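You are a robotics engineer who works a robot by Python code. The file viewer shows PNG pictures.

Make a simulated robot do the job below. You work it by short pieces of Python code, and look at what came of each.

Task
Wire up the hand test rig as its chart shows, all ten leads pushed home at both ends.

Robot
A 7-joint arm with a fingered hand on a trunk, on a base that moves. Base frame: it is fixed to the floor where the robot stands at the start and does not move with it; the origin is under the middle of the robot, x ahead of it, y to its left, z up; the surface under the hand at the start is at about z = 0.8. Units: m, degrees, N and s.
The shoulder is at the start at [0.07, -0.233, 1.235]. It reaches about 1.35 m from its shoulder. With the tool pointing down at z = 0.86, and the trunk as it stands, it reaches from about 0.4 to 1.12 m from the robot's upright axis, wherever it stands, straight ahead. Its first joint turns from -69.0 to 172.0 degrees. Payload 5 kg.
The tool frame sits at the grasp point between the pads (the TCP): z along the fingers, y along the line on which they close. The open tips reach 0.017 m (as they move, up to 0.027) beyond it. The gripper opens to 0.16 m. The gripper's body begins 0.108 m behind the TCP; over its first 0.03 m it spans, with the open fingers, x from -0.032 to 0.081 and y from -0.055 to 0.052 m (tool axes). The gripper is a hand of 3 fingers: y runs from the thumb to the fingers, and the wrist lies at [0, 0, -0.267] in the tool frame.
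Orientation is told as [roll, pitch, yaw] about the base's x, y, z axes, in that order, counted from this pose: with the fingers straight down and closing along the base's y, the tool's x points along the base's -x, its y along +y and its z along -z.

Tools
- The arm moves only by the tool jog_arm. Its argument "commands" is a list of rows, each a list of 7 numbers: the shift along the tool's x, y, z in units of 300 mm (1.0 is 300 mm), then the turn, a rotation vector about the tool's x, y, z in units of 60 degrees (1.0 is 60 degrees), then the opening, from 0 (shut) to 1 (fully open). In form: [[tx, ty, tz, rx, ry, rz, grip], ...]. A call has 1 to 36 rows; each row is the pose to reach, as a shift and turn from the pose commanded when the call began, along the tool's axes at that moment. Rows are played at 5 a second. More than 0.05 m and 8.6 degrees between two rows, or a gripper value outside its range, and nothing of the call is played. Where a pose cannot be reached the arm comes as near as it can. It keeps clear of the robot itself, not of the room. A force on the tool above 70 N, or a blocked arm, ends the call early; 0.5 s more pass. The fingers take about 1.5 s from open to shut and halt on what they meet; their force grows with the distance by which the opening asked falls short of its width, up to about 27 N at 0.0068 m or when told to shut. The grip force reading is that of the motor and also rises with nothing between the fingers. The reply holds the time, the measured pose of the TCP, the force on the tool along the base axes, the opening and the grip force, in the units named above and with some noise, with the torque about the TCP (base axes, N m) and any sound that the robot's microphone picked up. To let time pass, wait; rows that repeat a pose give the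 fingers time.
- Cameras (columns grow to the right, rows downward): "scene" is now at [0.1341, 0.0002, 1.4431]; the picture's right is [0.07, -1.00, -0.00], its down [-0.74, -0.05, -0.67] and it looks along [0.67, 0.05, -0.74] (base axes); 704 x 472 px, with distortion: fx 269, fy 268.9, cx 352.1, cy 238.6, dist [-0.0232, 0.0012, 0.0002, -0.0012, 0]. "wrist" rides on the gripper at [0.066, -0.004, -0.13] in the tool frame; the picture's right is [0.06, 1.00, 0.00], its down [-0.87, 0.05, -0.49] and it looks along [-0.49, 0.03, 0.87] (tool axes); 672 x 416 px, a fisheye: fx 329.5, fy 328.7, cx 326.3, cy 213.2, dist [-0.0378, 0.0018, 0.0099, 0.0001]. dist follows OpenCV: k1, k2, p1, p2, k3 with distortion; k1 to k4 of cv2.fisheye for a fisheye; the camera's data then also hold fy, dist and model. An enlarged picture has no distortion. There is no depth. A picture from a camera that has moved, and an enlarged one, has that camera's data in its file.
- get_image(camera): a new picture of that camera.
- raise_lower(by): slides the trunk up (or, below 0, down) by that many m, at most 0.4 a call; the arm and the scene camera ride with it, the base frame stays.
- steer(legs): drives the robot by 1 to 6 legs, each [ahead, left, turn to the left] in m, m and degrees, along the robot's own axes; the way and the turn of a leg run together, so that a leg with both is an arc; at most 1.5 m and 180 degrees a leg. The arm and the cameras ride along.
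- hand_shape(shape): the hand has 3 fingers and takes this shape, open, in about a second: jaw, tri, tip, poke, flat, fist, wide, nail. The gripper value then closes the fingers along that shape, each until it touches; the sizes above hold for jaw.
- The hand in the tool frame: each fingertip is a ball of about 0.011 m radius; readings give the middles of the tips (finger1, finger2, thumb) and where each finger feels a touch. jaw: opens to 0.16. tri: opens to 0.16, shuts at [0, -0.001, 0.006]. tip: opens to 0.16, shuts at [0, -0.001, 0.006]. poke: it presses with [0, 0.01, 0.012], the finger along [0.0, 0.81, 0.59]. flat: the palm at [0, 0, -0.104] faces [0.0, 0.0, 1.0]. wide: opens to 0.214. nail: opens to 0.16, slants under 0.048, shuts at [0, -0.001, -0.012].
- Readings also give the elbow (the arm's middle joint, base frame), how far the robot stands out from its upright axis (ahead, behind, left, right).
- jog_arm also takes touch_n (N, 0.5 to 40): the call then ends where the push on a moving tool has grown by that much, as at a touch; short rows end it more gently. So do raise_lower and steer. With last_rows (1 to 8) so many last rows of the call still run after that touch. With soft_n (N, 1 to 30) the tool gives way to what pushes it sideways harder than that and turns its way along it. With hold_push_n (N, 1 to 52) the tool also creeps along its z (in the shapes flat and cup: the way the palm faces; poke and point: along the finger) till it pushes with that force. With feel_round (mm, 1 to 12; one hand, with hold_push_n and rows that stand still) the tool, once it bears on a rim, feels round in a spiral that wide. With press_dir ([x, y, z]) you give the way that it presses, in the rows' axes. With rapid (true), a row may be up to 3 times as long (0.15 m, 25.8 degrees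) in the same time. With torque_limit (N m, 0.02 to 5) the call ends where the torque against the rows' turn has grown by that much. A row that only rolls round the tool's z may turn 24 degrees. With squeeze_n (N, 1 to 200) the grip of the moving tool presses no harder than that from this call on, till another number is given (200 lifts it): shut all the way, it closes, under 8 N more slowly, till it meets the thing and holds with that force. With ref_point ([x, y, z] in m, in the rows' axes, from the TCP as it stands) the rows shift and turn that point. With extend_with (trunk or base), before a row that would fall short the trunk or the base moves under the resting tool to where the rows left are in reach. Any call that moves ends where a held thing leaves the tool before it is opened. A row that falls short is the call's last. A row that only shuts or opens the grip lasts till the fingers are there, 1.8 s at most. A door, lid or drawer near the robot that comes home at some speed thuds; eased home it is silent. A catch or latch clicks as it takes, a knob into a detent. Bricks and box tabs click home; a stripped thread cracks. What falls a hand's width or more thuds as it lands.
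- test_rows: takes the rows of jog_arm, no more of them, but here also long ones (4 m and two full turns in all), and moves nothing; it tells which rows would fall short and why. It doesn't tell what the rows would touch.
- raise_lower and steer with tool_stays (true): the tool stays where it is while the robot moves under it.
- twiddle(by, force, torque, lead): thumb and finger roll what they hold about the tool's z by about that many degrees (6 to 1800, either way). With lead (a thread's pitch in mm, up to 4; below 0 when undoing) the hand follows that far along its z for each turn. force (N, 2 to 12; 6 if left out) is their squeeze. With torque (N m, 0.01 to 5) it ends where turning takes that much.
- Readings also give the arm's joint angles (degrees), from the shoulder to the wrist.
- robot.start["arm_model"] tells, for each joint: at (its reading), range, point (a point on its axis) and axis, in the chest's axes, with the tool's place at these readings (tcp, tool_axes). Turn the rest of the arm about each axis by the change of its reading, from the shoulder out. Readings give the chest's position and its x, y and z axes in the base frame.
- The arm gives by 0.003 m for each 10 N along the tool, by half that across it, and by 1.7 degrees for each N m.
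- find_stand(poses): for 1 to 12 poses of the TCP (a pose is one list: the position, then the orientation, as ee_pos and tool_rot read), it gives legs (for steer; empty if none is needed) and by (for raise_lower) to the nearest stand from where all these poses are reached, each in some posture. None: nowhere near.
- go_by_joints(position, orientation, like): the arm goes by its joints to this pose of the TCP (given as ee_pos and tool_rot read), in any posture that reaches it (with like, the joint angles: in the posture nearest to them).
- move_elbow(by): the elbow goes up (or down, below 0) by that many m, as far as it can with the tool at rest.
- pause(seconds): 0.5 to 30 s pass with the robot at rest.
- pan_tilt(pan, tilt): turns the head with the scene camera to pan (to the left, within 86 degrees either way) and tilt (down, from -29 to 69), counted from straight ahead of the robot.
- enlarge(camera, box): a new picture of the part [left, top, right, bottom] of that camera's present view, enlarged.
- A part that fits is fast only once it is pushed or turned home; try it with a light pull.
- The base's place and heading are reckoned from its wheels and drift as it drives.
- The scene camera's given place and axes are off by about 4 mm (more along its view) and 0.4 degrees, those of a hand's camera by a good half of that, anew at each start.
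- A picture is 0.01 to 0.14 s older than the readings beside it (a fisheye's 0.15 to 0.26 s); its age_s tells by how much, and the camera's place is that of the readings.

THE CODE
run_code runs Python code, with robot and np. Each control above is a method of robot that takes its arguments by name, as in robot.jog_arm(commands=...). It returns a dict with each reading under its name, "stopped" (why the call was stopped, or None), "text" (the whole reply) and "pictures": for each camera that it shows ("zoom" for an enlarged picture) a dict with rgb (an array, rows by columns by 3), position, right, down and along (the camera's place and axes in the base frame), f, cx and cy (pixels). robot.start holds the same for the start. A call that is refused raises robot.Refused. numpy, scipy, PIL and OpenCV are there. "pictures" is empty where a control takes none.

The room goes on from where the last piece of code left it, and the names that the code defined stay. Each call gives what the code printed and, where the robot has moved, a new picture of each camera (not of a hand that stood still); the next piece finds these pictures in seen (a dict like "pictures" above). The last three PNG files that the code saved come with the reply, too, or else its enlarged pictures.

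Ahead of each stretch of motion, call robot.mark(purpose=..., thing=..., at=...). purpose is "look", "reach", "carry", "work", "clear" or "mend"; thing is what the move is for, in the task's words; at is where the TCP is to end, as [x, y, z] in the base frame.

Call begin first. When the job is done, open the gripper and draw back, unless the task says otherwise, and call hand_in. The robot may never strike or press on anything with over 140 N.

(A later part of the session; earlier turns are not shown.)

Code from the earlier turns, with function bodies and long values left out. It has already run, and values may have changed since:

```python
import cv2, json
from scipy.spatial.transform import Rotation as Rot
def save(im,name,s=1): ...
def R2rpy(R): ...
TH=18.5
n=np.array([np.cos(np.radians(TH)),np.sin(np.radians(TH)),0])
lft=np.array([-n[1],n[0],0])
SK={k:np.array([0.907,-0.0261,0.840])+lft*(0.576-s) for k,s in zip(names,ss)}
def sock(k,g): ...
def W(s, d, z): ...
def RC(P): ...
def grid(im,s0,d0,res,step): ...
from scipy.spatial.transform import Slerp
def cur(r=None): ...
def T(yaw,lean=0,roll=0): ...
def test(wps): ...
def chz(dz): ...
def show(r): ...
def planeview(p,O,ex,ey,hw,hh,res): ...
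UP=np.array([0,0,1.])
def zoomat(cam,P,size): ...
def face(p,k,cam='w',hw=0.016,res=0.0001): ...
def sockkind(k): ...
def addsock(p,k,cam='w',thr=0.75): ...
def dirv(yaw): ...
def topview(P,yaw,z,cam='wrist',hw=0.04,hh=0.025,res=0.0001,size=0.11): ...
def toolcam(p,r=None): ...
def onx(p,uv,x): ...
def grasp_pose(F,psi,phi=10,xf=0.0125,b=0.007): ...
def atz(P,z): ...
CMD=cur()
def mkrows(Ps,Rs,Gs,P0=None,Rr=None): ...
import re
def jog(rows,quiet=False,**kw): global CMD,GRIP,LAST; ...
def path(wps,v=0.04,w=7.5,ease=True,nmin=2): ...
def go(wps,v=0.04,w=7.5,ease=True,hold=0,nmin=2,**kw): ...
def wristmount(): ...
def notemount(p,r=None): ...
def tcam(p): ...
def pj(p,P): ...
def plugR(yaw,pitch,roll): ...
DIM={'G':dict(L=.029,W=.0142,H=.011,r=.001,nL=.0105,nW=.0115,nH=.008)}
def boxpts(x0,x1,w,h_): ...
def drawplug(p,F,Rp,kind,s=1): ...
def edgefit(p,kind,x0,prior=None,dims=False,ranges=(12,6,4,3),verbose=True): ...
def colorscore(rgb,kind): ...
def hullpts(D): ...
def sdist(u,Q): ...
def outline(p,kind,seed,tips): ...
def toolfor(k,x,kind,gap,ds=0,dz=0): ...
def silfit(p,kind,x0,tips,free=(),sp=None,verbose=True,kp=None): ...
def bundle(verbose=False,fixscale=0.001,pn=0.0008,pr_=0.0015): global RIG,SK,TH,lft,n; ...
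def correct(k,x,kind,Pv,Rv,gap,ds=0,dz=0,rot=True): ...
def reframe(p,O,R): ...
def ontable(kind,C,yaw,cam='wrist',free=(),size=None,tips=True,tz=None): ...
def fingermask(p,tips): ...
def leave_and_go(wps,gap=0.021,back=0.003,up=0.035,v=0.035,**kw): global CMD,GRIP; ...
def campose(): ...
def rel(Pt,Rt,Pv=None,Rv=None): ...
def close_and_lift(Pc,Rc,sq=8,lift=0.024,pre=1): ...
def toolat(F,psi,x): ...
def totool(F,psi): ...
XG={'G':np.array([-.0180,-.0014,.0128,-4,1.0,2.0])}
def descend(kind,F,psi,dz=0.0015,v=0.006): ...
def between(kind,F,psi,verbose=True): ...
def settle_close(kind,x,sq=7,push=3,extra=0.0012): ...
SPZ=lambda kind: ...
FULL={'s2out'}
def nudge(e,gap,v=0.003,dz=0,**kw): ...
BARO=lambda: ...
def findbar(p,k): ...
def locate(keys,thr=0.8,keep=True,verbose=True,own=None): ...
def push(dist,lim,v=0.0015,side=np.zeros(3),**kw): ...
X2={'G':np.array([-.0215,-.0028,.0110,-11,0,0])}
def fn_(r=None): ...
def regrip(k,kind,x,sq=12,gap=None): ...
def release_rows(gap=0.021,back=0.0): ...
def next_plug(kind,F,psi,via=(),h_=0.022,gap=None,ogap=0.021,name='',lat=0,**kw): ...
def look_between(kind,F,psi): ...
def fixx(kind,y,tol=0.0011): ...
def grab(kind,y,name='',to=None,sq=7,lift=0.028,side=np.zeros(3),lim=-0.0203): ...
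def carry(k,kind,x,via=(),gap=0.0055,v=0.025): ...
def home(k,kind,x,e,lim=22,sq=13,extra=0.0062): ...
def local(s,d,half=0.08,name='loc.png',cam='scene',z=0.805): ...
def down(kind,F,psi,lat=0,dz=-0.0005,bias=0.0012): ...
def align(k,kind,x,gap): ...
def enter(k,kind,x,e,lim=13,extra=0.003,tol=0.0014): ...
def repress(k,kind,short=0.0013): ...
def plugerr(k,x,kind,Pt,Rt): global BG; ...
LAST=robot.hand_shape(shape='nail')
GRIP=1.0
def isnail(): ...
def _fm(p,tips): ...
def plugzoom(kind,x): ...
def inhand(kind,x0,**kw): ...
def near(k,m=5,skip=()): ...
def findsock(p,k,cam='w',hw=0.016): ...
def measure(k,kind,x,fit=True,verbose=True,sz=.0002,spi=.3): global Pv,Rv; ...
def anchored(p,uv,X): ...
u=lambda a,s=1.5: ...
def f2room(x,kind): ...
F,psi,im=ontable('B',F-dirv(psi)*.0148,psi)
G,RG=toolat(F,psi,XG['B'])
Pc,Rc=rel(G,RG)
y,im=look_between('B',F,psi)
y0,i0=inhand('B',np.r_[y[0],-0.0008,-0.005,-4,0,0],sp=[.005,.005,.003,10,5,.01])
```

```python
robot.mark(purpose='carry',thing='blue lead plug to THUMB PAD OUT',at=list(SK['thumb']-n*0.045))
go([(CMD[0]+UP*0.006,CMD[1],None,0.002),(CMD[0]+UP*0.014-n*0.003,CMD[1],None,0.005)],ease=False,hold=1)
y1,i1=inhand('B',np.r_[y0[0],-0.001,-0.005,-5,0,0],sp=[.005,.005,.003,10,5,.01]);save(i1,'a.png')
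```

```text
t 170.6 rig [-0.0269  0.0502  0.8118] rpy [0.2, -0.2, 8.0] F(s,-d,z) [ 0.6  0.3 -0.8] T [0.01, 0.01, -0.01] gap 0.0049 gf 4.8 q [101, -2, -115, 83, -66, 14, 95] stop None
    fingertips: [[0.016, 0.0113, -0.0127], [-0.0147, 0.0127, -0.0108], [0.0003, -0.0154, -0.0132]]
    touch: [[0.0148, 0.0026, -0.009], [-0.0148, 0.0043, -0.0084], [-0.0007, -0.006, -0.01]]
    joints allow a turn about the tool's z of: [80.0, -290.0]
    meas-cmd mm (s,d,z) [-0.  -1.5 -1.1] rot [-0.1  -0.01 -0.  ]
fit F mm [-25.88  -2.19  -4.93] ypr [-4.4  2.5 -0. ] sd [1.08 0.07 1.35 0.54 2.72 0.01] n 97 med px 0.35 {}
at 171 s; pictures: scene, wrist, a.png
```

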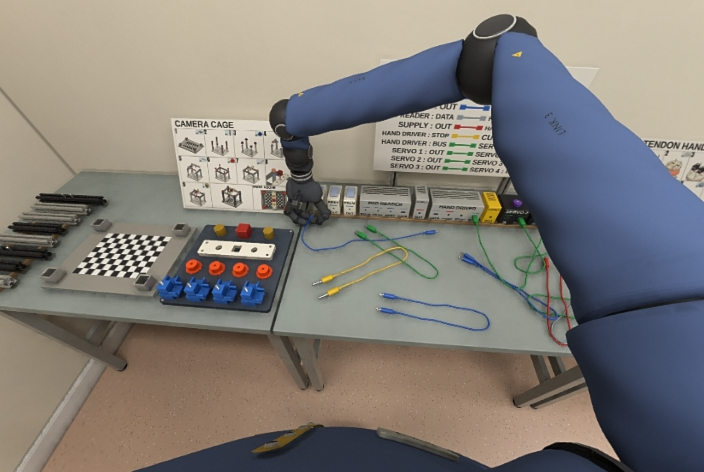

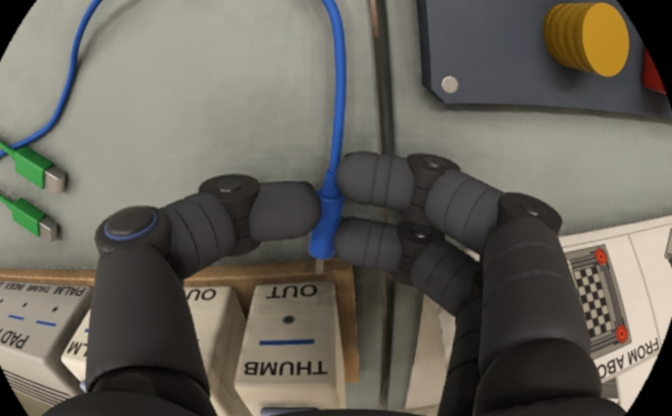

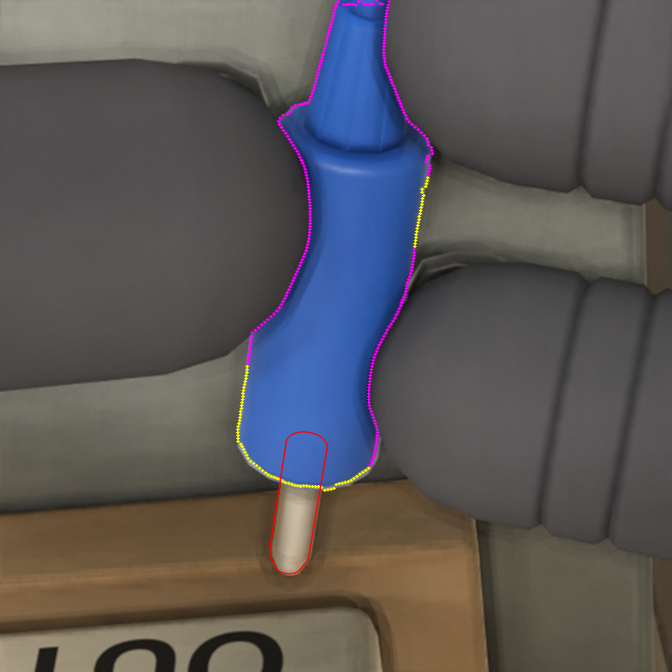

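```python
def touches(r=None):
    r=r or LAST;l=[x for x in r['text'].split('\n') if x.startswith('touch')]
    if not l: return [None]*3
    return [None if t is None else np.array(t,float) for t in eval(re.sub(r'(?<=[\[ ])-(?=[,\]])','None',l[0].split(':',1)[1].strip()))]
def axis_touch(kind,r=None):
    r=r or LAST;out=[]
    for c,t in zip(r['fingertips'],touches(r)):
        if t is None: out.append(None);continue
        c=np.array(c);d=(t-c)[1:];d/=np.linalg.norm(d);out.append(np.r_[t[0],t[1:]+d*(DIM[kind]['W']/2-0.0007)])
    return out
print(axis_touch('B'))
x,im=inhand('B',[-0.0245,-0.002,-0.0067,-4.5,2,0],sp=[.005,.005,.0004,10,1.5,.01])
Pv,Rv=locate(['thumb']+near('thumb',4,skip=['thumb']),own='thumb')
Pt,Rt=toolfor('thumb',x,'B',0.006);Pc,Rc=rel(Pt,Rt,Pv,Rv);print(RC(Pc),R2rpy(Rc),RC(CMD[0]))
go([(Pc-n*0.004,Rc,None),(Pc,Rc,None,0.004)],v=0.012,hold=1)
print(axis_touch('B'))
x,e,im=measure('thumb','B',x,sz=.0004,spi=1.5);save(im,'a.png')
```

```text
[array([ 0.0148, -0.0021, -0.007 ]), array([-0.0148, -0.0007, -0.007 ]), array([-0.0007, -0.0011, -0.0083])]
fit F mm [-24.59  -2.14  -6.62] ypr [-4.   2.3 -0. ] sd [0.32 0.05 0.39 0.26 1.38 0.01] n 100 med px 0.50 {}
  seen thumb bar:thumb rpalm bar:rpalm rthumb bar:rthumb | shift [ 1.4 -2.8  0.2] res 1.1
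[-0.0038  0.0498  0.8323] [-0.0779 -2.1563 21.2731] [-0.0269  0.0517  0.8129]
t 171.9 rig [-0.0052  0.0489  0.8309] rpy [-0.2, -1.7, 21.2] F(s,-d,z) [-0.2 -0.6  0.3] T [-0.03, 0.03, -0.01] gap 0.0049 gf 4.9 q [104, 0, -116, 87, -65, 14, 83] stop None
    fingertips: [[0.016, 0.0113, -0.0127], [-0.0147, 0.0127, -0.0108], [0.0003, -0.0154, -0.0132]]
    touch: [[0.0149, 0.003, -0.0089], [-0.0147, 0.004, -0.009], [-0.0006, -0.006, -0.0097]]
    joints allow a turn about the tool's z of: [90.0, -270.0]
    meas-cmd mm (s,d,z) [-1.3 -0.9 -1.4] rot [-0.28  0.38 -0.08]
[array([ 0.0149, -0.0017, -0.0068]), array([-0.0147, -0.001 , -0.008 ]), array([-0.0006, -0.0012, -0.0079])]
  seen thumb bar:thumb rpalm bar:rpalm | shift [ 2.3 -1.2 -0.9] res 0.8
fit F mm [-24.49  -2.21  -6.62] ypr [-3.9  2.7 -0. ] sd [0.32 0.05 0.38 0.25 1.37 0.01] n 108 med px 0.31 {}
nose tip off socket (s,gap,z) mm [-0.47  7.85 -1.2 ] plug ypr [-0.1  0.9 -0.2] | body gap if level with socket 22.60
at 172 s; pictures: scene, wrist, a.png
```

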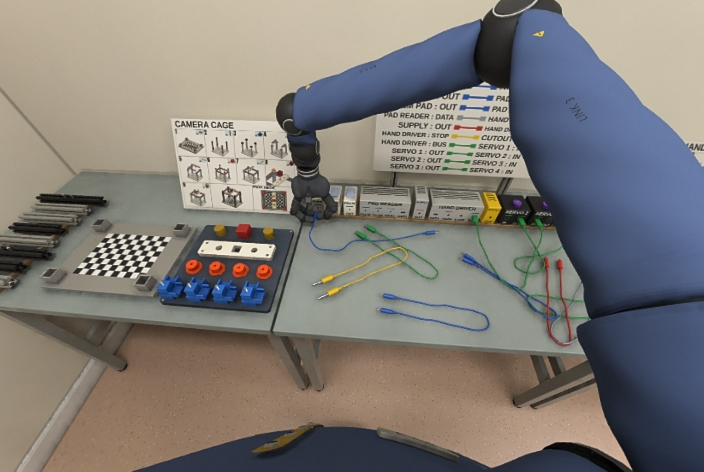

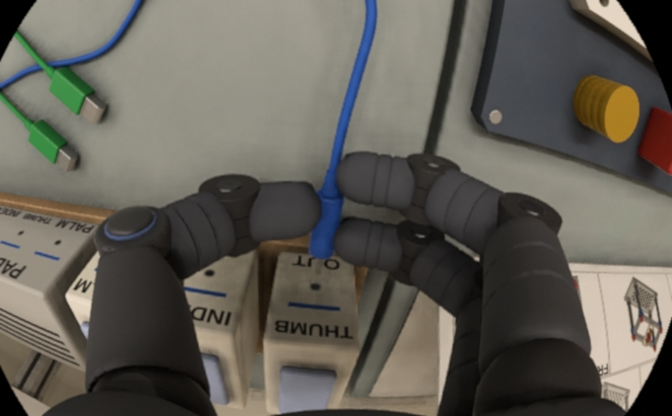

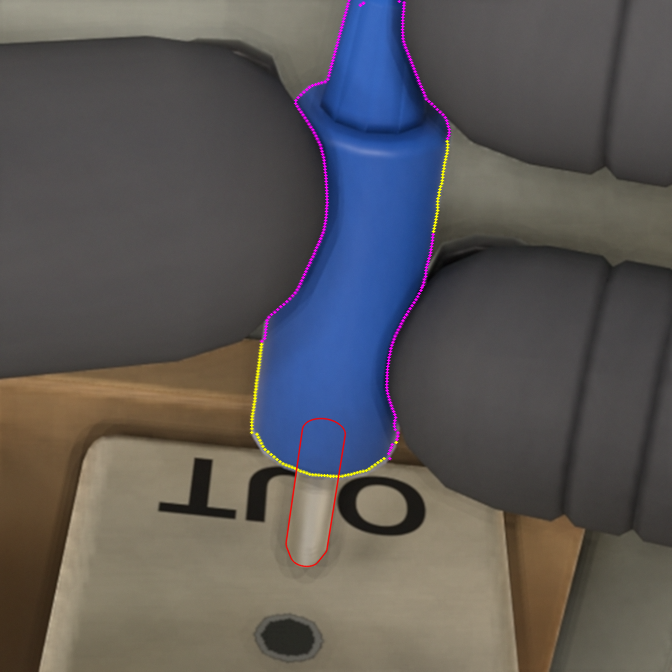

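```python
robot.mark(purpose='work',thing='blue plug into THUMB PAD OUT',at=list(CMD[0]+n*0.021))
Pc,Rc,ang=align('thumb','B',x,0.002);print(ang,RC(Pc))
go([(Pc,Rc,None,0.003),(Pc+n*0.0085,Rc,None,0.002)],ease=False,touch_n=5,squeeze_n=9)
print(axis_touch('B'))
x,e,im=measure('thumb','B',x,sz=.0004,spi=1.5);save(im,'a.png')
```

```text
0.9496152283163722 [-0.0034  0.044   0.8335]
t 173.8 rig [-0.0033  0.0337  0.8324] rpy [-0.1, -2.1, 21.3] F(s,-d,z) [ 0.1 -4.5  0.1] T [0.01, 0.02, -0.03] gap 0.0037 gf 8.7 q [104, 0, -117, 85, -64, 14, 82] stop None
    fingertips: [[0.016, 0.0113, -0.0127], [-0.0155, 0.0129, -0.0109], [0.0, -0.0139, -0.014]]
    touch: [[0.0155, 0.0032, -0.0078], [-0.0155, 0.004, -0.0093], [-0.0013, -0.0057, -0.0098]]
    joints allow a turn about the tool's z of: [90.0, -270.0]
    meas-cmd mm (s,d,z) [ 0.1 -1.8 -1.1] rot [-0.04  0.04  0.03]
[array([ 0.0155, -0.0012, -0.0051]), array([-0.0155, -0.0011, -0.0084]), array([-0.0013, -0.0011, -0.0075])]
  seen bar:thumb rpalm | shift [ 3.1 -2.9 -0.3] res 0.2
fit F mm [-24.35  -1.66  -6.52] ypr [-3.3  2.4 -0. ] sd [0.32 0.05 0.39 0.25 1.39 0.01] n 101 med px 0.62 {}
nose tip off socket (s,gap,z) mm [-0.23 -7.09  0.11] plug ypr [ 0.7  0.2 -0.2] | body gap if level with socket 6.78
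at 174 s; pictures: scene, wrist, a.png
```

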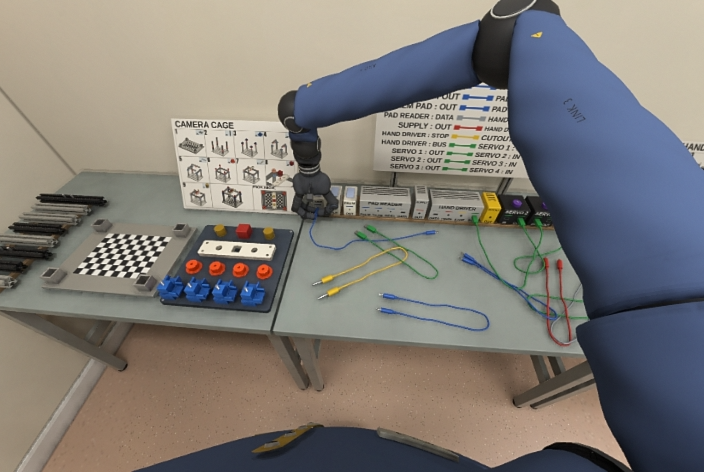

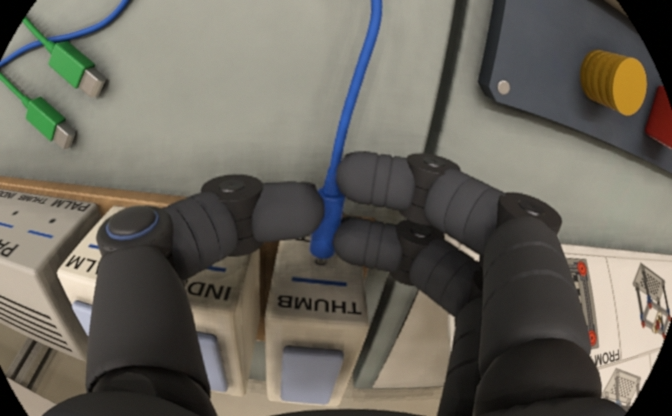

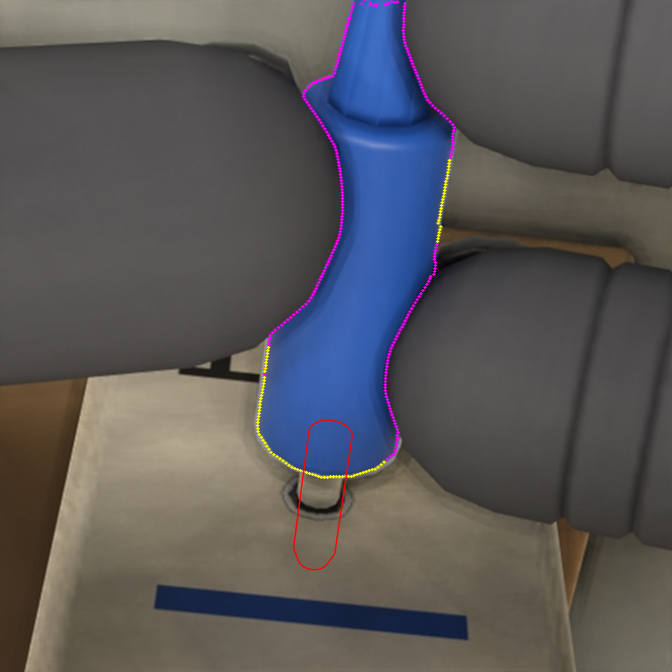

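```python
push(0.0098,13,v=0.002,hold=1,squeeze_n=14)
x,e,im=measure('thumb','B',x,sz=.0004,spi=1.5);save(im,'a.png')
```

```text
t 175.9 rig [-0.0027  0.0299  0.8323] rpy [-0.2, -2.1, 21.2] F(s,-d,z) [-0.5 -3.7  2.4] T [-0.02, -0.01, -0.03] gap 0.0022 gf 14.0 q [104, 0, -116, 84, -65, 14, 81] stop stopped in row 6: the force on the tool changed by as much as was asked; the commanded pose now lies on the row's line, as far along as the tool got
    fingertips: [[0.016, 0.0113, -0.0127], [-0.0149, 0.0104, -0.0122], [0.0, -0.0146, -0.0125]]
    touch: [[0.0105, 0.0037, -0.005], [-0.0143, 0.0042, -0.0078], [-0.0031, -0.0064, -0.0069]]
    joints allow a turn about the tool's z of: [100.0, -270.0]
    stopped in row 6: the force on the tool changed by as much as was asked; the commanded pose now lies on the row's line, as far along as the tool got
    meas-cmd mm (s,d,z) [ 0.7  0.  -1.2] rot [-0.13  0.01 -0.08]
  seen bar:thumb rpalm | shift [ 2.1 -2.9 -0.7] res 0.3
fit F mm [-19.61  -1.72  -6.21] ypr [-2.7  2.2 -0. ] sd [0.29 0.07 0.32 0.31 1.32 0.01] n 76 med px 0.53 {}
nose tip off socket (s,gap,z) mm [-0.78 -7.19  0.95] plug ypr [ 1.2  0.  -0.2] | body gap if level with socket 6.09
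at 176 s; pictures: scene, wrist, a.png
```

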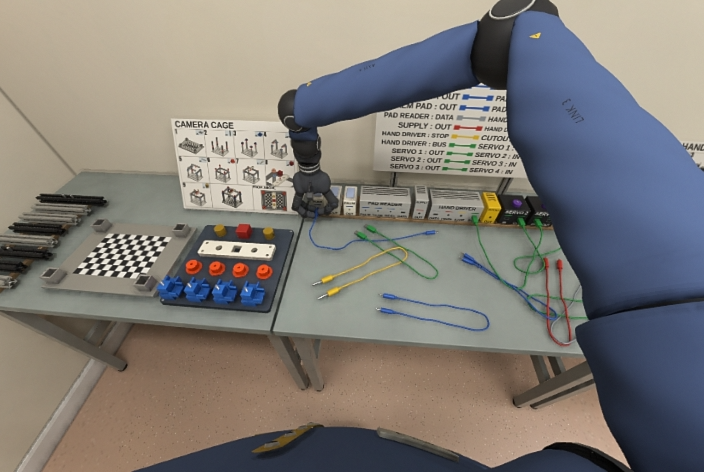

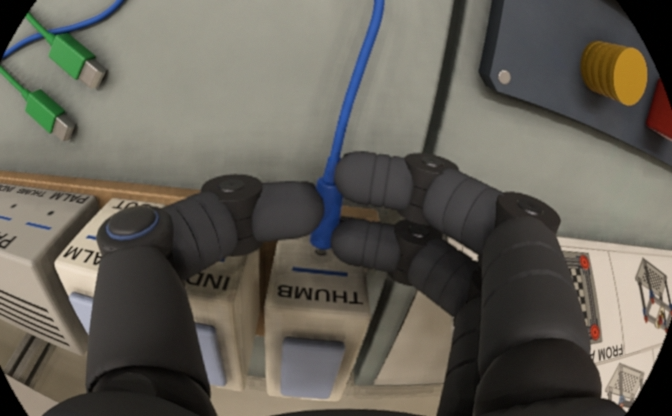

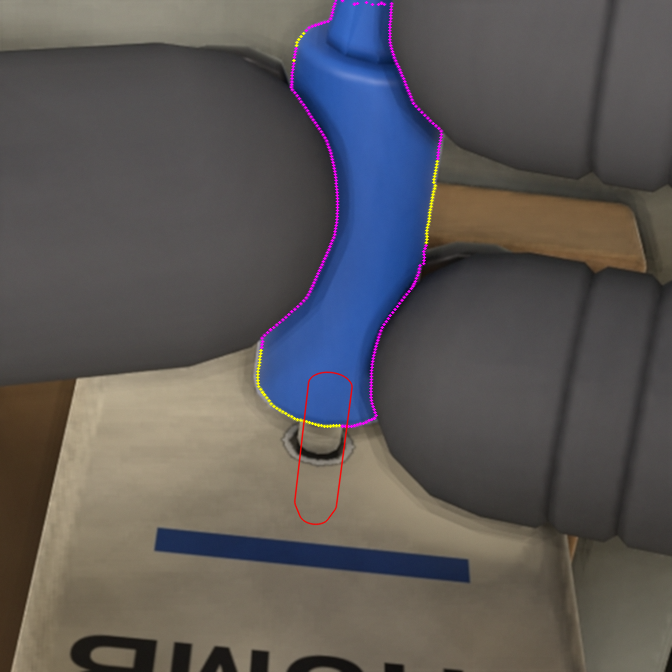

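```python
X2['B']=np.array([-0.0262,-0.0028,-0.0122,-6.5,0,0])
def regrip_open(k,kind,depth,gap=None,droop=0.0005):
    """open, shift to the second grip on the half-entered plug; depth = how far the nose is in"""
    gap=gap or DIM[kind]['W']+0.0065
    base=CMD[0]-n*max(0,fn_())*0.00022
    Fw=SK[k]-n*(DIM[kind]['nL']-depth)-UP*droop
    Rt=np.array([n,lft,UP]).T@plugR(*X2[kind][3:6]).T;Pt=Fw-Rt@X2[kind][:3]
    Pc=base+(Pt-Pv);Rc=(Rt@Rv.T)@CMD[1];Rh=Slerp([0,1],Rot.from_matrix([CMD[1],Rc]))(0.5).as_matrix()
    g=gap/.16
    jog(mkrows([base,base,(base+Pc)/2,Pc,Pc],[CMD[1],CMD[1],Rh,Rc,Rc],[g]*5))
robot.mark(purpose='mend',thing='blue plug in THUMB PAD OUT',at=list(CMD[0]-n*0.006-UP*0.006))
regrip_open('thumb','B',0.0075)
Pv,Rv=locate(['thumb']+near('thumb',4,skip=['thumb']),own='thumb')
y,im=inhand('B',X2['B'],sp=[.005,.005,.003,5,6,.01]);e,ypr=plugerr('thumb',y,'B',Pv,Rv);save(im,'a.png')
```

```text
t 177.9 rig [-0.0022  0.0361  0.8255] rpy [0.0, -0.2, 24.0] F(s,-d,z) [-1.   0.5 -1.2] T [-0.02, -0.01, -0.01] gap 0.018 gf 0.1 q [104, 0, -117, 84, -65, 16, 78] stop None
    fingertips: [[0.0148, 0.0201, -0.0113], [-0.0149, 0.0201, -0.012], [-0.0001, -0.0225, -0.013]]
    joints allow a turn about the tool's z of: [100.0, -270.0]
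    meas-cmd mm (s,d,z) [ 0.1 -1.2 -1.3] rot [-0.08 -0.26  0.16]
  seen bar:thumb rpalm bar:rpalm | shift [ 1.5 -2.2 -0.1] res 0.7
fit F mm [-25.46  -3.27 -13.54] ypr [-6.9  0.7  0. ] sd [0.19 0.03 0.23 0.13 0.76 0.01] n 274 med px 0.48 {}
nose tip off socket (s,gap,z) mm [ 0.13 -7.71  0.42] plug ypr [-0.2  0.4 -0. ] | body gap if level with socket 5.88
at 178 s; pictures: scene, wrist, a.png
```

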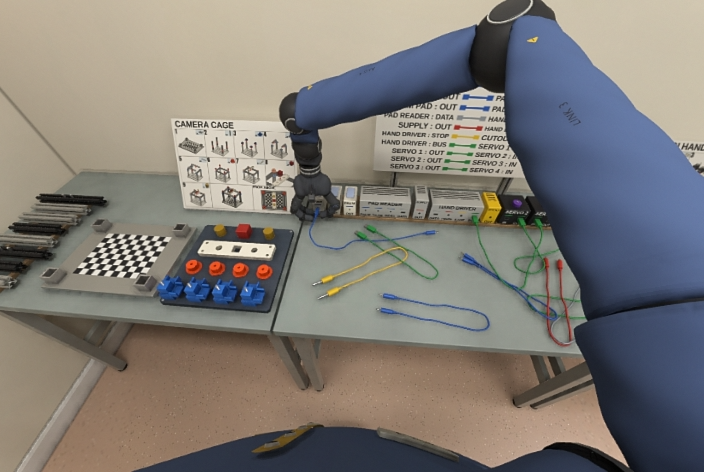

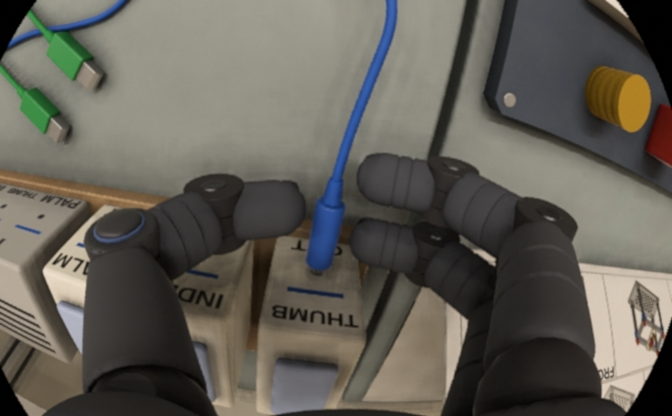

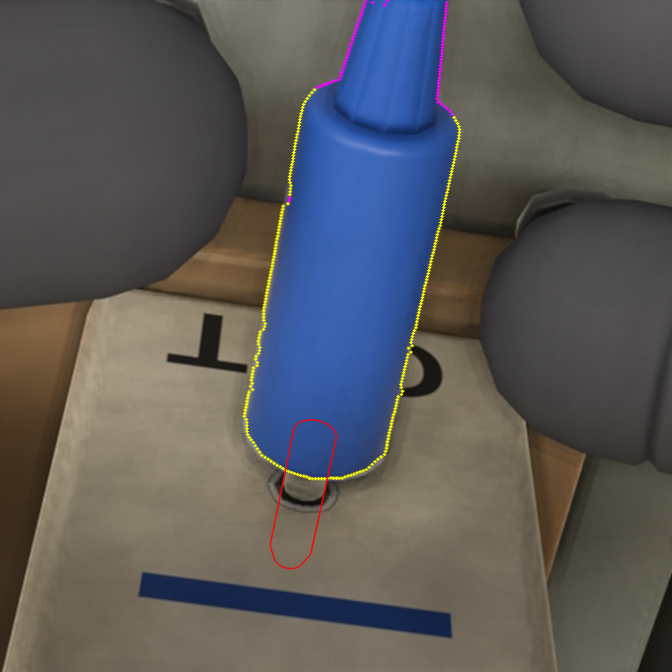

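```python
robot.mark(purpose='work',thing='blue plug into THUMB PAD OUT',at=list(CMD[0]+n*0.006))
Pc=CMD[0]+UP*0.0008
jog(mkrows([Pc],[CMD[1]],[0]),squeeze_n=14)
push(0.0105,17,v=0.002,hold=1)
x,e,im=measure('thumb','B',y,sz=.0005,spi=.5);save(im,'a.png')
```

```text
t 179.0 rig [-0.0026  0.0363  0.827 ] rpy [0.0, -0.1, 23.9] F(s,-d,z) [-0.4 -0.5  0.3] T [-0.02, -0.01, -0.01] gap 0.006 gf 14.1 q [104, 0, -117, 84, -65, 16, 78] stop None
    fingertips: [[0.0151, 0.0119, -0.0121], [-0.0152, 0.013, -0.0121], [0.0005, -0.0159, -0.0144]]
    touch: [[0.0122, 0.0036, -0.0132], [-0.0148, 0.0039, -0.0125], [-0.0007, -0.006, -0.0126]]
    joints allow a turn about the tool's z of: [100.0, -270.0]
    meas-cmd mm (s,d,z) [-0.3 -1.  -0.6] rot [-0.13 -0.17  0.06]
t 180.7 rig [-0.0028  0.0309  0.8264] rpy [0.1, -0.3, 23.9] F(s,-d,z) [ -0.1 -13.3   0.2] T [0.06, -0.15, -0.07] gap 0.0053 gf 13.8 q [103, 0, -117, 83, -65, 16, 77] stop None
    fingertips: [[0.0151, 0.0119, -0.0121], [-0.015, 0.012, -0.0119], [0.0005, -0.0155, -0.0141]]
    touch: [[0.013, 0.0051, -0.0136], [-0.0142, 0.0029, -0.013], [-0.001, -0.0057, -0.0137]]
    joints allow a turn about the tool's z of: [100.0, -270.0]
    heard: snap
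    meas-cmd mm (s,d,z) [-0.5  4.1 -1.2] rot [ 0.05 -0.31  0.06]
  seen bar:thumb rpalm | shift [ 2.5 -2.9 -1.1] res 0.3
fit F mm [-25.86  -2.84 -13.31] ypr [-6.4  0.8  0. ] sd [0.28 0.04 0.33 0.17 0.47 0.01] n 128 med px 0.42 {}
nose tip off socket (s,gap,z) mm [  0.18 -13.45   1.01] plug ypr [ 0.4  0.6 -0.1] | body gap if level with socket -0.36
at 181 s; pictures: scene, wrist, a.png
```

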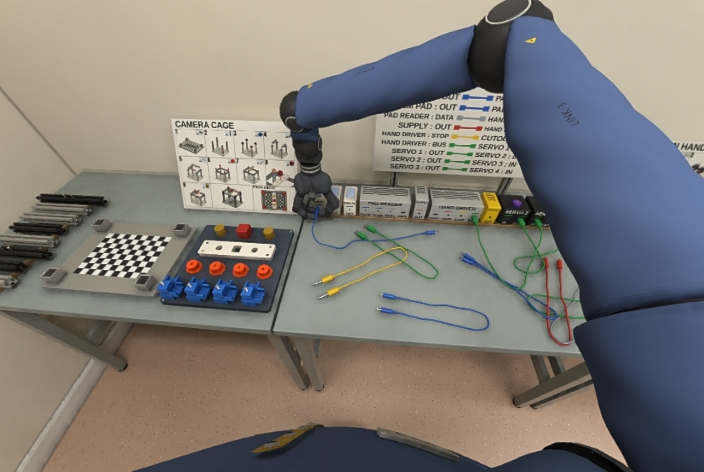

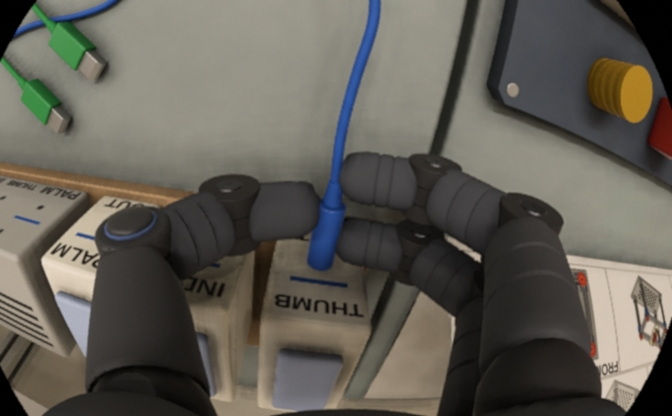

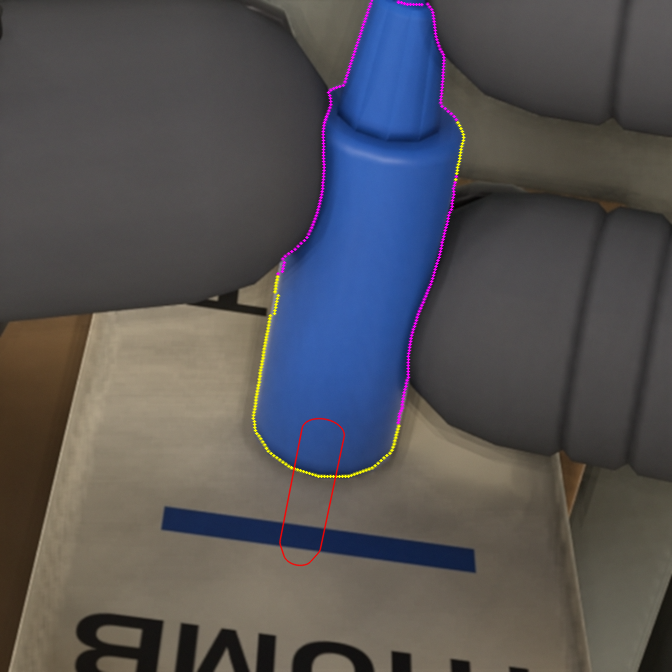

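```python
FULL.add('thumb')
Fa,pa_,ia=ontable('Y',W(0.066,0.260,0.808),138,cam='scene',free=['L','W'])
Fb,pb_,ib=ontable('Y',W(0.088,0.298,0.808),138,cam='scene',free=['L','W'])
print('lateral',(Fb-Fa)@np.cross(UP,dirv(pa_)),'along',(Fb-Fa)@dirv(pa_))
save(np.hstack([ia,ib]),'a.png');local(0.26,0.15,0.13)
print(robot.start['arm_model'])
```

```text
Y scene F rig [0.0542 0.2705 0.8085] yaw 138.3 [29.44 14.99]
Y scene F rig [0.0763 0.3098 0.8085] yaw 141.2 [29.6  15.09]
lateral 0.045058906956770714 along 0.0012938293638680082
{'at': [-18.74, 146.43, 27.11, 120.76, -54.23, 40.64, 68.11], 'range': [[-66.0, 170.0], [-23.0, 147.0], [-147.0, 147.0], [2.0, 144.0], [-84.0, 84.0], [-115.0, 115.0], [-172.0, 172.0]], 'point': [[0.0662, -0.1403, 0.0013], [0.0662, -0.2282, 0.0017], [0.1108, -0.3208, 0.1351], [0.2499, -0.5227, 0.4448], [0.5556, -0.2756, 0.281], [0.613, -0.299, 0.2099], [0.6133, -0.2995, 0.1549]], 'axis': [[0.0, -1.0, 0.004], [-0.948, 0.0013, 0.3183], [0.2652, -0.5498, 0.7921], [-0.2753, 0.7441, 0.6087], [0.7004, -0.2784, 0.6572], [0.3734, 0.9277, -0.0049], [0.0054, -0.0075, -1.0]], 'slides': [False, False, False, False, False, False, False], 'tcp': [0.6144, -0.301, -0.0568], 'tool_axes': [[-1.0, 0.0006, -0.0054], [0.0006, 1.0, -0.0075], [0.0054, -0.0075, -1.0]]}
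at 181 s; pictures: a.png, loc.png
```

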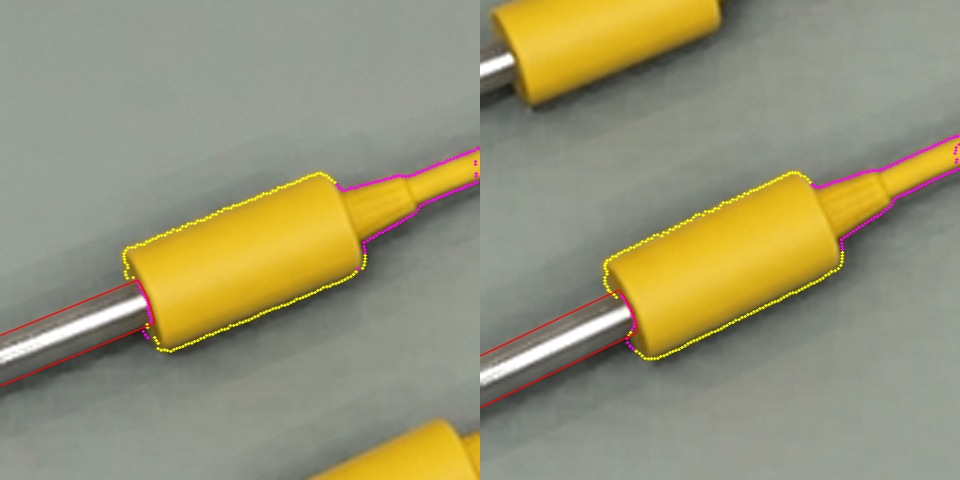

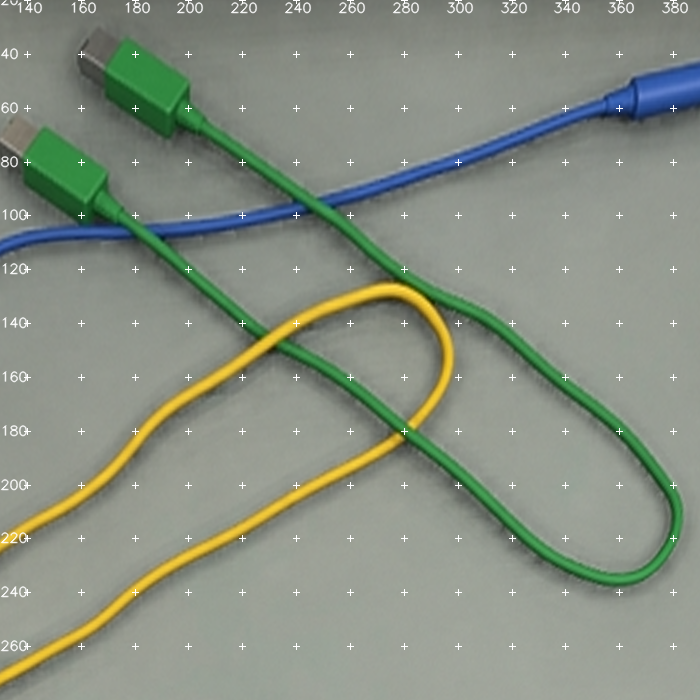

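```python
DIM['Y'].update(L=0.0296,W=0.015,H=0.015)
XG['Y']=np.array([-0.0245,-0.001,-0.0088,-6.,0,0]);X2['Y']=np.array([-0.0262,-0.0038,-0.0122,-9,0,0])
XG['B']=np.array([-0.0245,-0.001,-0.0071,-4.,0,0])
robot.mark(purpose='clear',thing='blue plug in THUMB PAD OUT',at=list(CMD[0]+UP*0.035))
F,psi,im=next_plug('Y',Fa,pa_,via=[(W(0.015,0.11,0.875),T(50),0.022)],h_=0.024,gap=0.0225,ogap=0.02,name='yellow lead plug')
F,psi,im=ontable('Y',F-dirv(psi)*.0148,psi,free=['L','W'],size=0.10);save(im,'a.png')
```

```text
t 187.0 rig [0.0754 0.2561 0.824 ] rpy [-0.2, 0.0, 144.2] F(s,-d,z) [ 0.4 -0.1 -0.7] T [-0.02, 0.03, 0.0] gap 0.0212 gf 0.2 q [115, 3, -125, 119, -49, 7, -16] stop None
    fingertips: [[0.0148, 0.0203, -0.011], [-0.0148, 0.0207, -0.0117], [0.0001, -0.0233, -0.0125]]
    joints allow a turn about the tool's z of: [190.0, -160.0]
    meas-cmd mm (s,d,z) [ 1.  -0.4  0.3] rot [ 0.16 -0.12 -0.1 ]
Y wrist F rig [0.0512 0.2714 0.8085] yaw 138.1 []
Y wrist F rig [0.0511 0.2714 0.8085] yaw 138.1 [29.82 15.02]
at 187 s; pictures: scene, wrist, a.png
```

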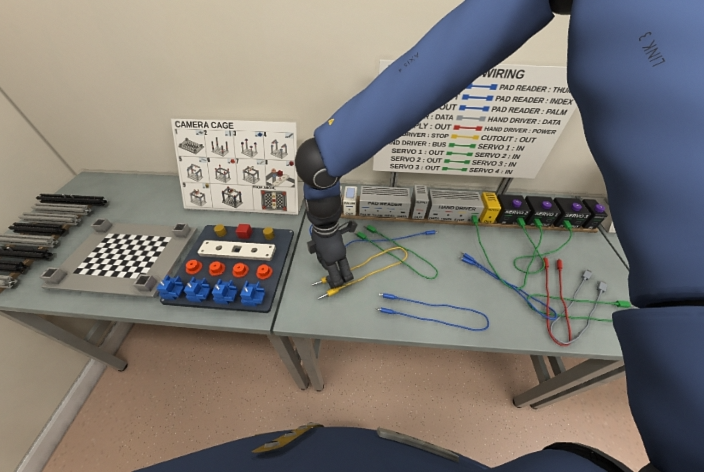

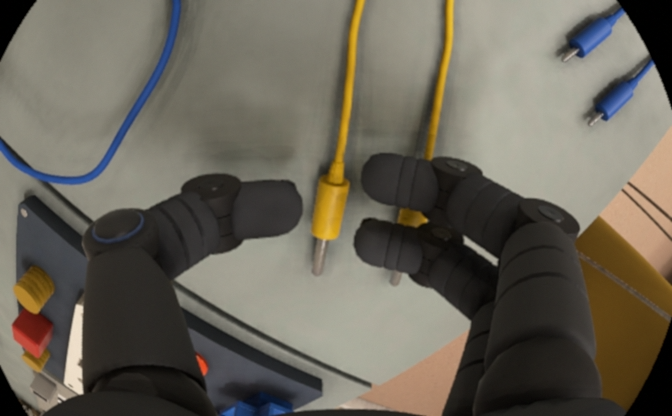

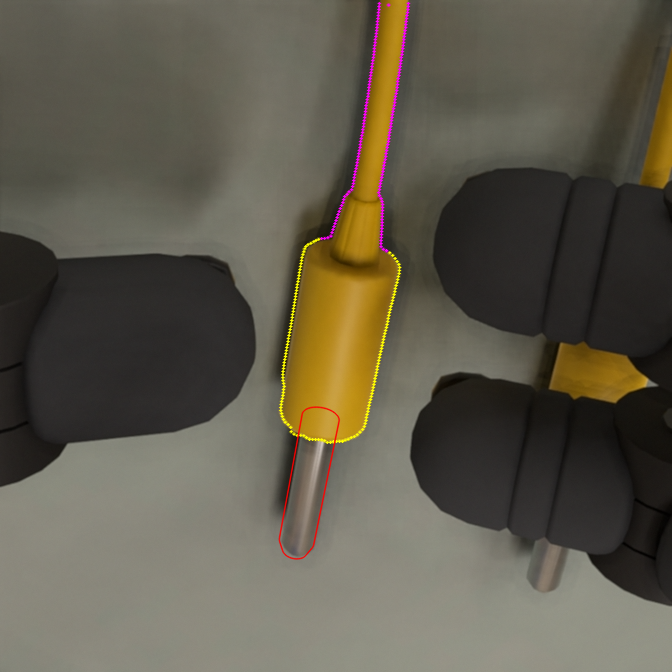

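```python
DIM['Y'].update(L=0.0297,nW=0.0058,nL=0.0297)
def down(kind,F,psi,lat=0,dz=-0.001,bias=0.0,roll=0):
    G,RG=toolat(F,psi,XG[kind]);G=G+np.cross(UP,dirv(psi))*lat-dirv(psi)*bias
    if roll:
        Q=Rot.from_rotvec(dirv(psi)*np.radians(roll)).as_matrix();G=F+Q@(G-F)+UP*0.02*abs(np.radians(roll));RG=Q@RG
    Pc,Rc=rel(G,RG)
    go([(Pc+UP*0.008,Rc,None,0.005),(Pc+UP*dz,Rc,None,0.003)],ease=False,touch_n=3)
    return look_between(kind,F,psi)
y,im=down('Y',F,psi,lat=-0.001,roll=2);save(im,'a.png')
```

```text
t 188.8 rig [0.0706 0.2579 0.804 ] rpy [2.5, -0.5, 144.2] F(s,-d,z) [ 0.4 -0.5  1. ] T [-0.04, 0.05, -0.01] gap 0.0212 gf 0.0 q [113, 2, -126, 117, -50, 9, -17] stop stopped in row 7: the force on the tool changed by as much as was asked; the commanded pose now lies on the row's line, as far along as the tool got
    fingertips: [[0.0148, 0.0203, -0.011], [-0.0148, 0.0222, -0.0119], [0.0001, -0.0233, -0.0125]]
    touch: [-, [-0.0148, 0.0454, -0.0082], -]
    joints allow a turn about the tool's z of: [190.0, -160.0]
    stopped in row 7: the force on the tool changed by as much as was asked; the commanded pose now lies on the row's line, as far along as the tool got
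    meas-cmd mm (s,d,z) [-0.8 -0.3  0.1] rot [-0.19  0.43  0.09]
fit F mm [-23.4    1.55  -3.4 ] ypr [-4.4  0.2  0. ] sd [0.28 0.09 0.36 0.57 0.2  0.01] n 140 med px 1.56 {}
kinematic z -3.6
at 189 s; pictures: scene, wrist, a.png
```

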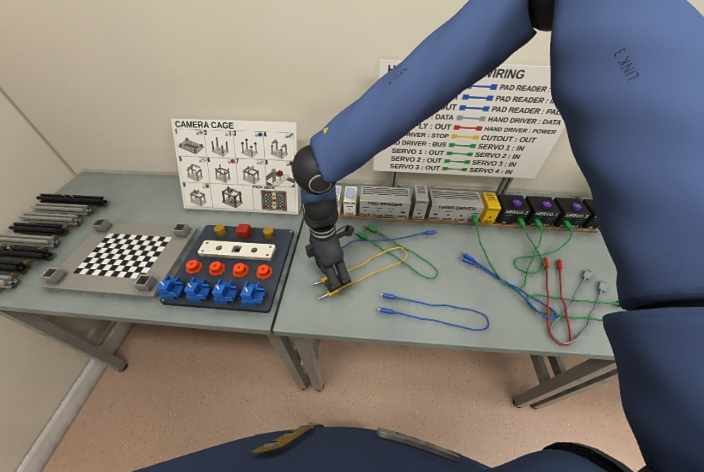

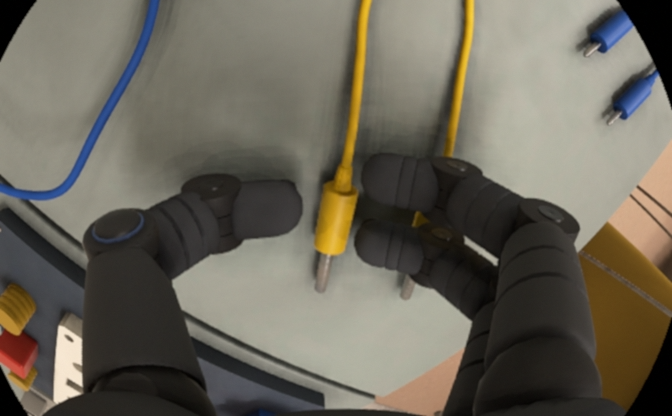

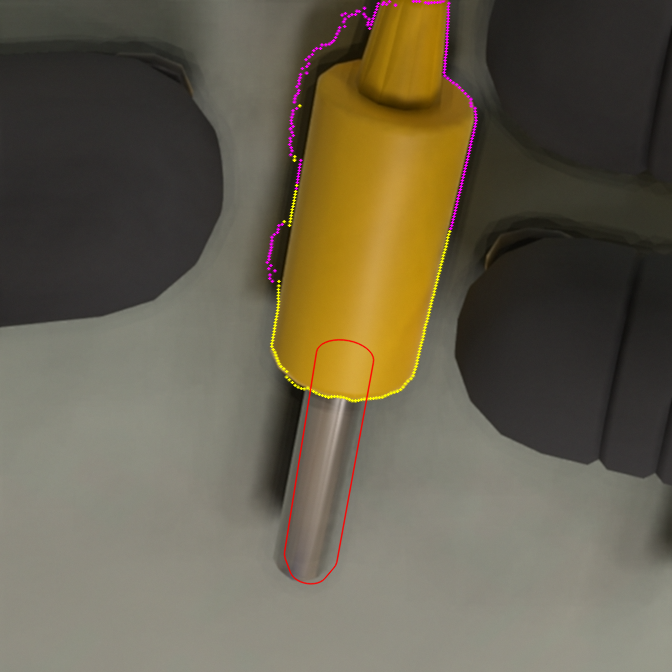

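```python
P,R=CMD;piv=P+R@np.array([0,0.045,-0.008]);Q=Rot.from_rotvec(dirv(psi)*np.radians(3.8)).as_matrix()
Pc=piv+Q@(P-piv)-dirv(psi)*0.0007-UP*0.0005;Rc=Q@R
jog(mkrows([Pc]*2,[Rc]*2,[GRIP]*2))
jog(mkrows([CMD[0]]*2,[CMD[1]]*2,[0,0]),squeeze_n=6,hold_push_n=3)
def colorscore(rgb,kind):
    im=cv2.GaussianBlur(rgb.astype(np.float32),(0,0),0.8);R_,G_,B_=im[...,0],im[...,1],im[...,2];S=R_+G_+B_+30
    if kind=='G': return (G_-(R_+B_)/2)/S-0.075
    if kind=='B': return (B_-(R_+G_)/2)/S-0.06
    if kind=='R': return (R_-(G_+B_)/2)/S-0.13
    if kind=='Y': return (R_-B_)/(S+90)-0.185
    if kind=='Gy': return (B_-G_)/S+0.008
y0,i0=inhand('Y',np.r_[-0.0245,-0.002,-0.0065,-6,0,0],sp=[.005,.005,.002,10,2,.01]);save(i0,'a.png')
```

```text
t 189.4 rig [0.0717 0.2569 0.8004] rpy [6.2, -0.9, 144.2] F(s,-d,z) [-0.7  0.1  2.1] T [-0.07, 0.08, 0.03] gap 0.0212 gf 0.1 q [113, 1, -126, 115, -50, 13, -18] stop None
    fingertips: [[0.0148, 0.0203, -0.011], [-0.0143, 0.0218, -0.0111], [0.0001, -0.0233, -0.0125]]
    touch: [-, [-0.0149, 0.0457, -0.0075], -]
    joints allow a turn about the tool's z of: [190.0, -160.0]
    meas-cmd mm (s,d,z) [-0.7 -1.6 -0.1] rot [-0.12  0.38  0.12]
t 190.8 rig [0.072  0.2565 0.8019] rpy [6.2, -0.9, 144.3] F(s,-d,z) [0.7 0.4 3.5] T [-0.05, 0.13, 0.04] gap 0.0051 gf 4.8 q [113, 1, -126, 115, -50, 13, -18] stop None
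    mean force: [0.38, -0.21, 3.53]
    fingertips: [[0.0147, 0.0107, -0.0109], [-0.0151, 0.0129, -0.0121], [-0.0001, -0.0164, -0.0133]]
    touch: [[0.0147, 0.0016, -0.0076], [-0.0155, 0.0412, -0.0069], [-0.0018, -0.0074, -0.0087]]
    joints allow a turn about the tool's z of: [190.0, -160.0]
    meas-cmd mm (s,d,z) [0. 0. 0.] rot [0. 0. 0.]
fit F mm [-24.67  -2.94  -5.27] ypr [-4.8  0.4 -0. ] sd [0.4  0.08 0.4  0.4  1.75 0.01] n 89 med px 0.52 {}
at 191 s; pictures: scene, wrist, a.png
```

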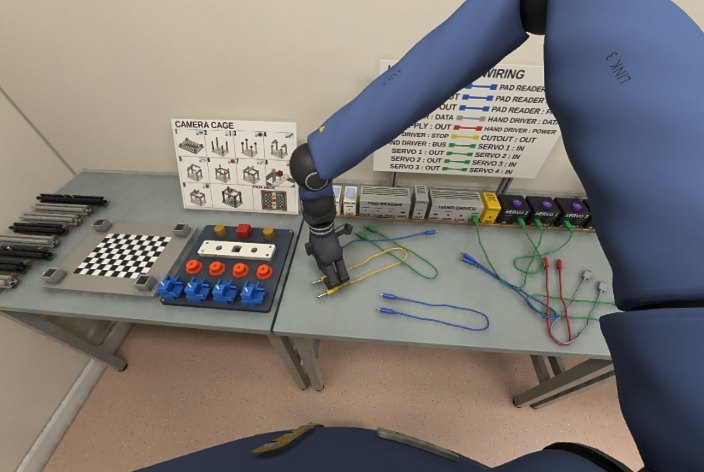

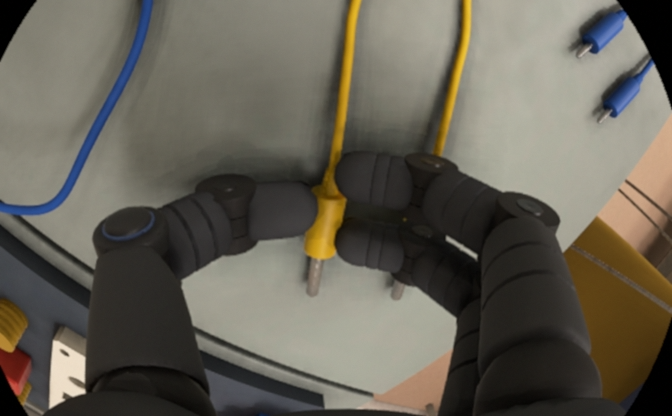

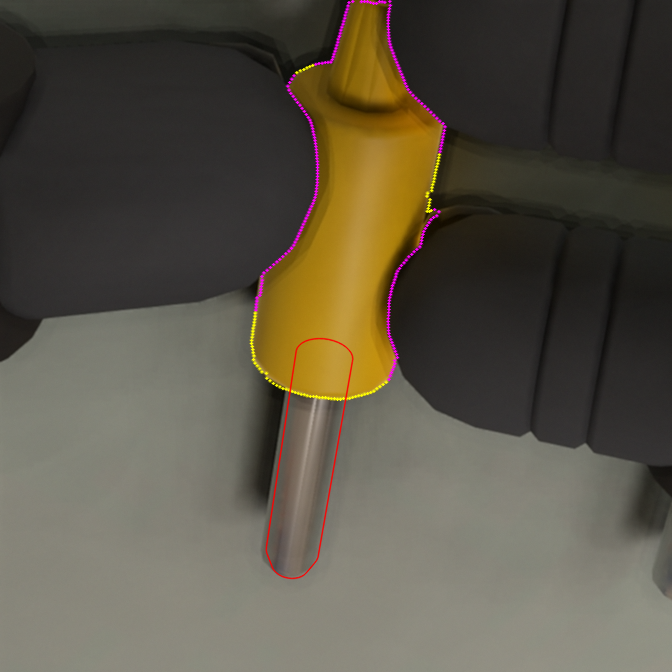

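```python
robot.mark(purpose='carry',thing='yellow lead plug to CUTOUT OUT',at=list(SK['cutout']-n*0.06))
go([(CMD[0]+UP*0.006,CMD[1],None,0.003),(CMD[0]+UP*0.018,CMD[1],None,0.006)],ease=False,hold=1)
print(axis_touch('Y'))
y1,i1=inhand('Y',y0,sp=[.005,.005,.002,10,4,.01]);save(i1,'a.png')
```

```text
t 192.8 rig [0.072  0.2572 0.8174] rpy [5.9, -0.7, 144.2] F(s,-d,z) [ 0.5  0.3 -0.1] T [0.0, 0.02, 0.01] gap 0.0049 gf 5.9 q [114, 2, -125, 115, -51, 14, -18] stop None
    fingertips: [[0.0148, 0.0098, -0.0121], [-0.0145, 0.0119, -0.0117], [-0.0001, -0.0164, -0.0133]]
    touch: [[0.0115, 0.003, -0.0036], [-0.0138, 0.0038, -0.0075], [-0.0041, -0.0083, -0.0066]]
    joints allow a turn about the tool's z of: [190.0, -160.0]
    meas-cmd mm (s,d,z) [ 0.   0.6 -2.5] rot [ 0.13 -0.34 -0.1 ]
[array([ 0.0115, -0.0012,  0.0017]), array([-0.0138, -0.0022, -0.0044]), array([-0.0041, -0.0031, -0.0023])]
fit F mm [-25.01  -3.43  -4.5 ] ypr [-4.7  1.1 -0. ] sd [0.58 0.08 0.53 0.49 2.4  0.01] n 91 med px 0.39 {}
at 193 s; pictures: scene, wrist, a.png
```

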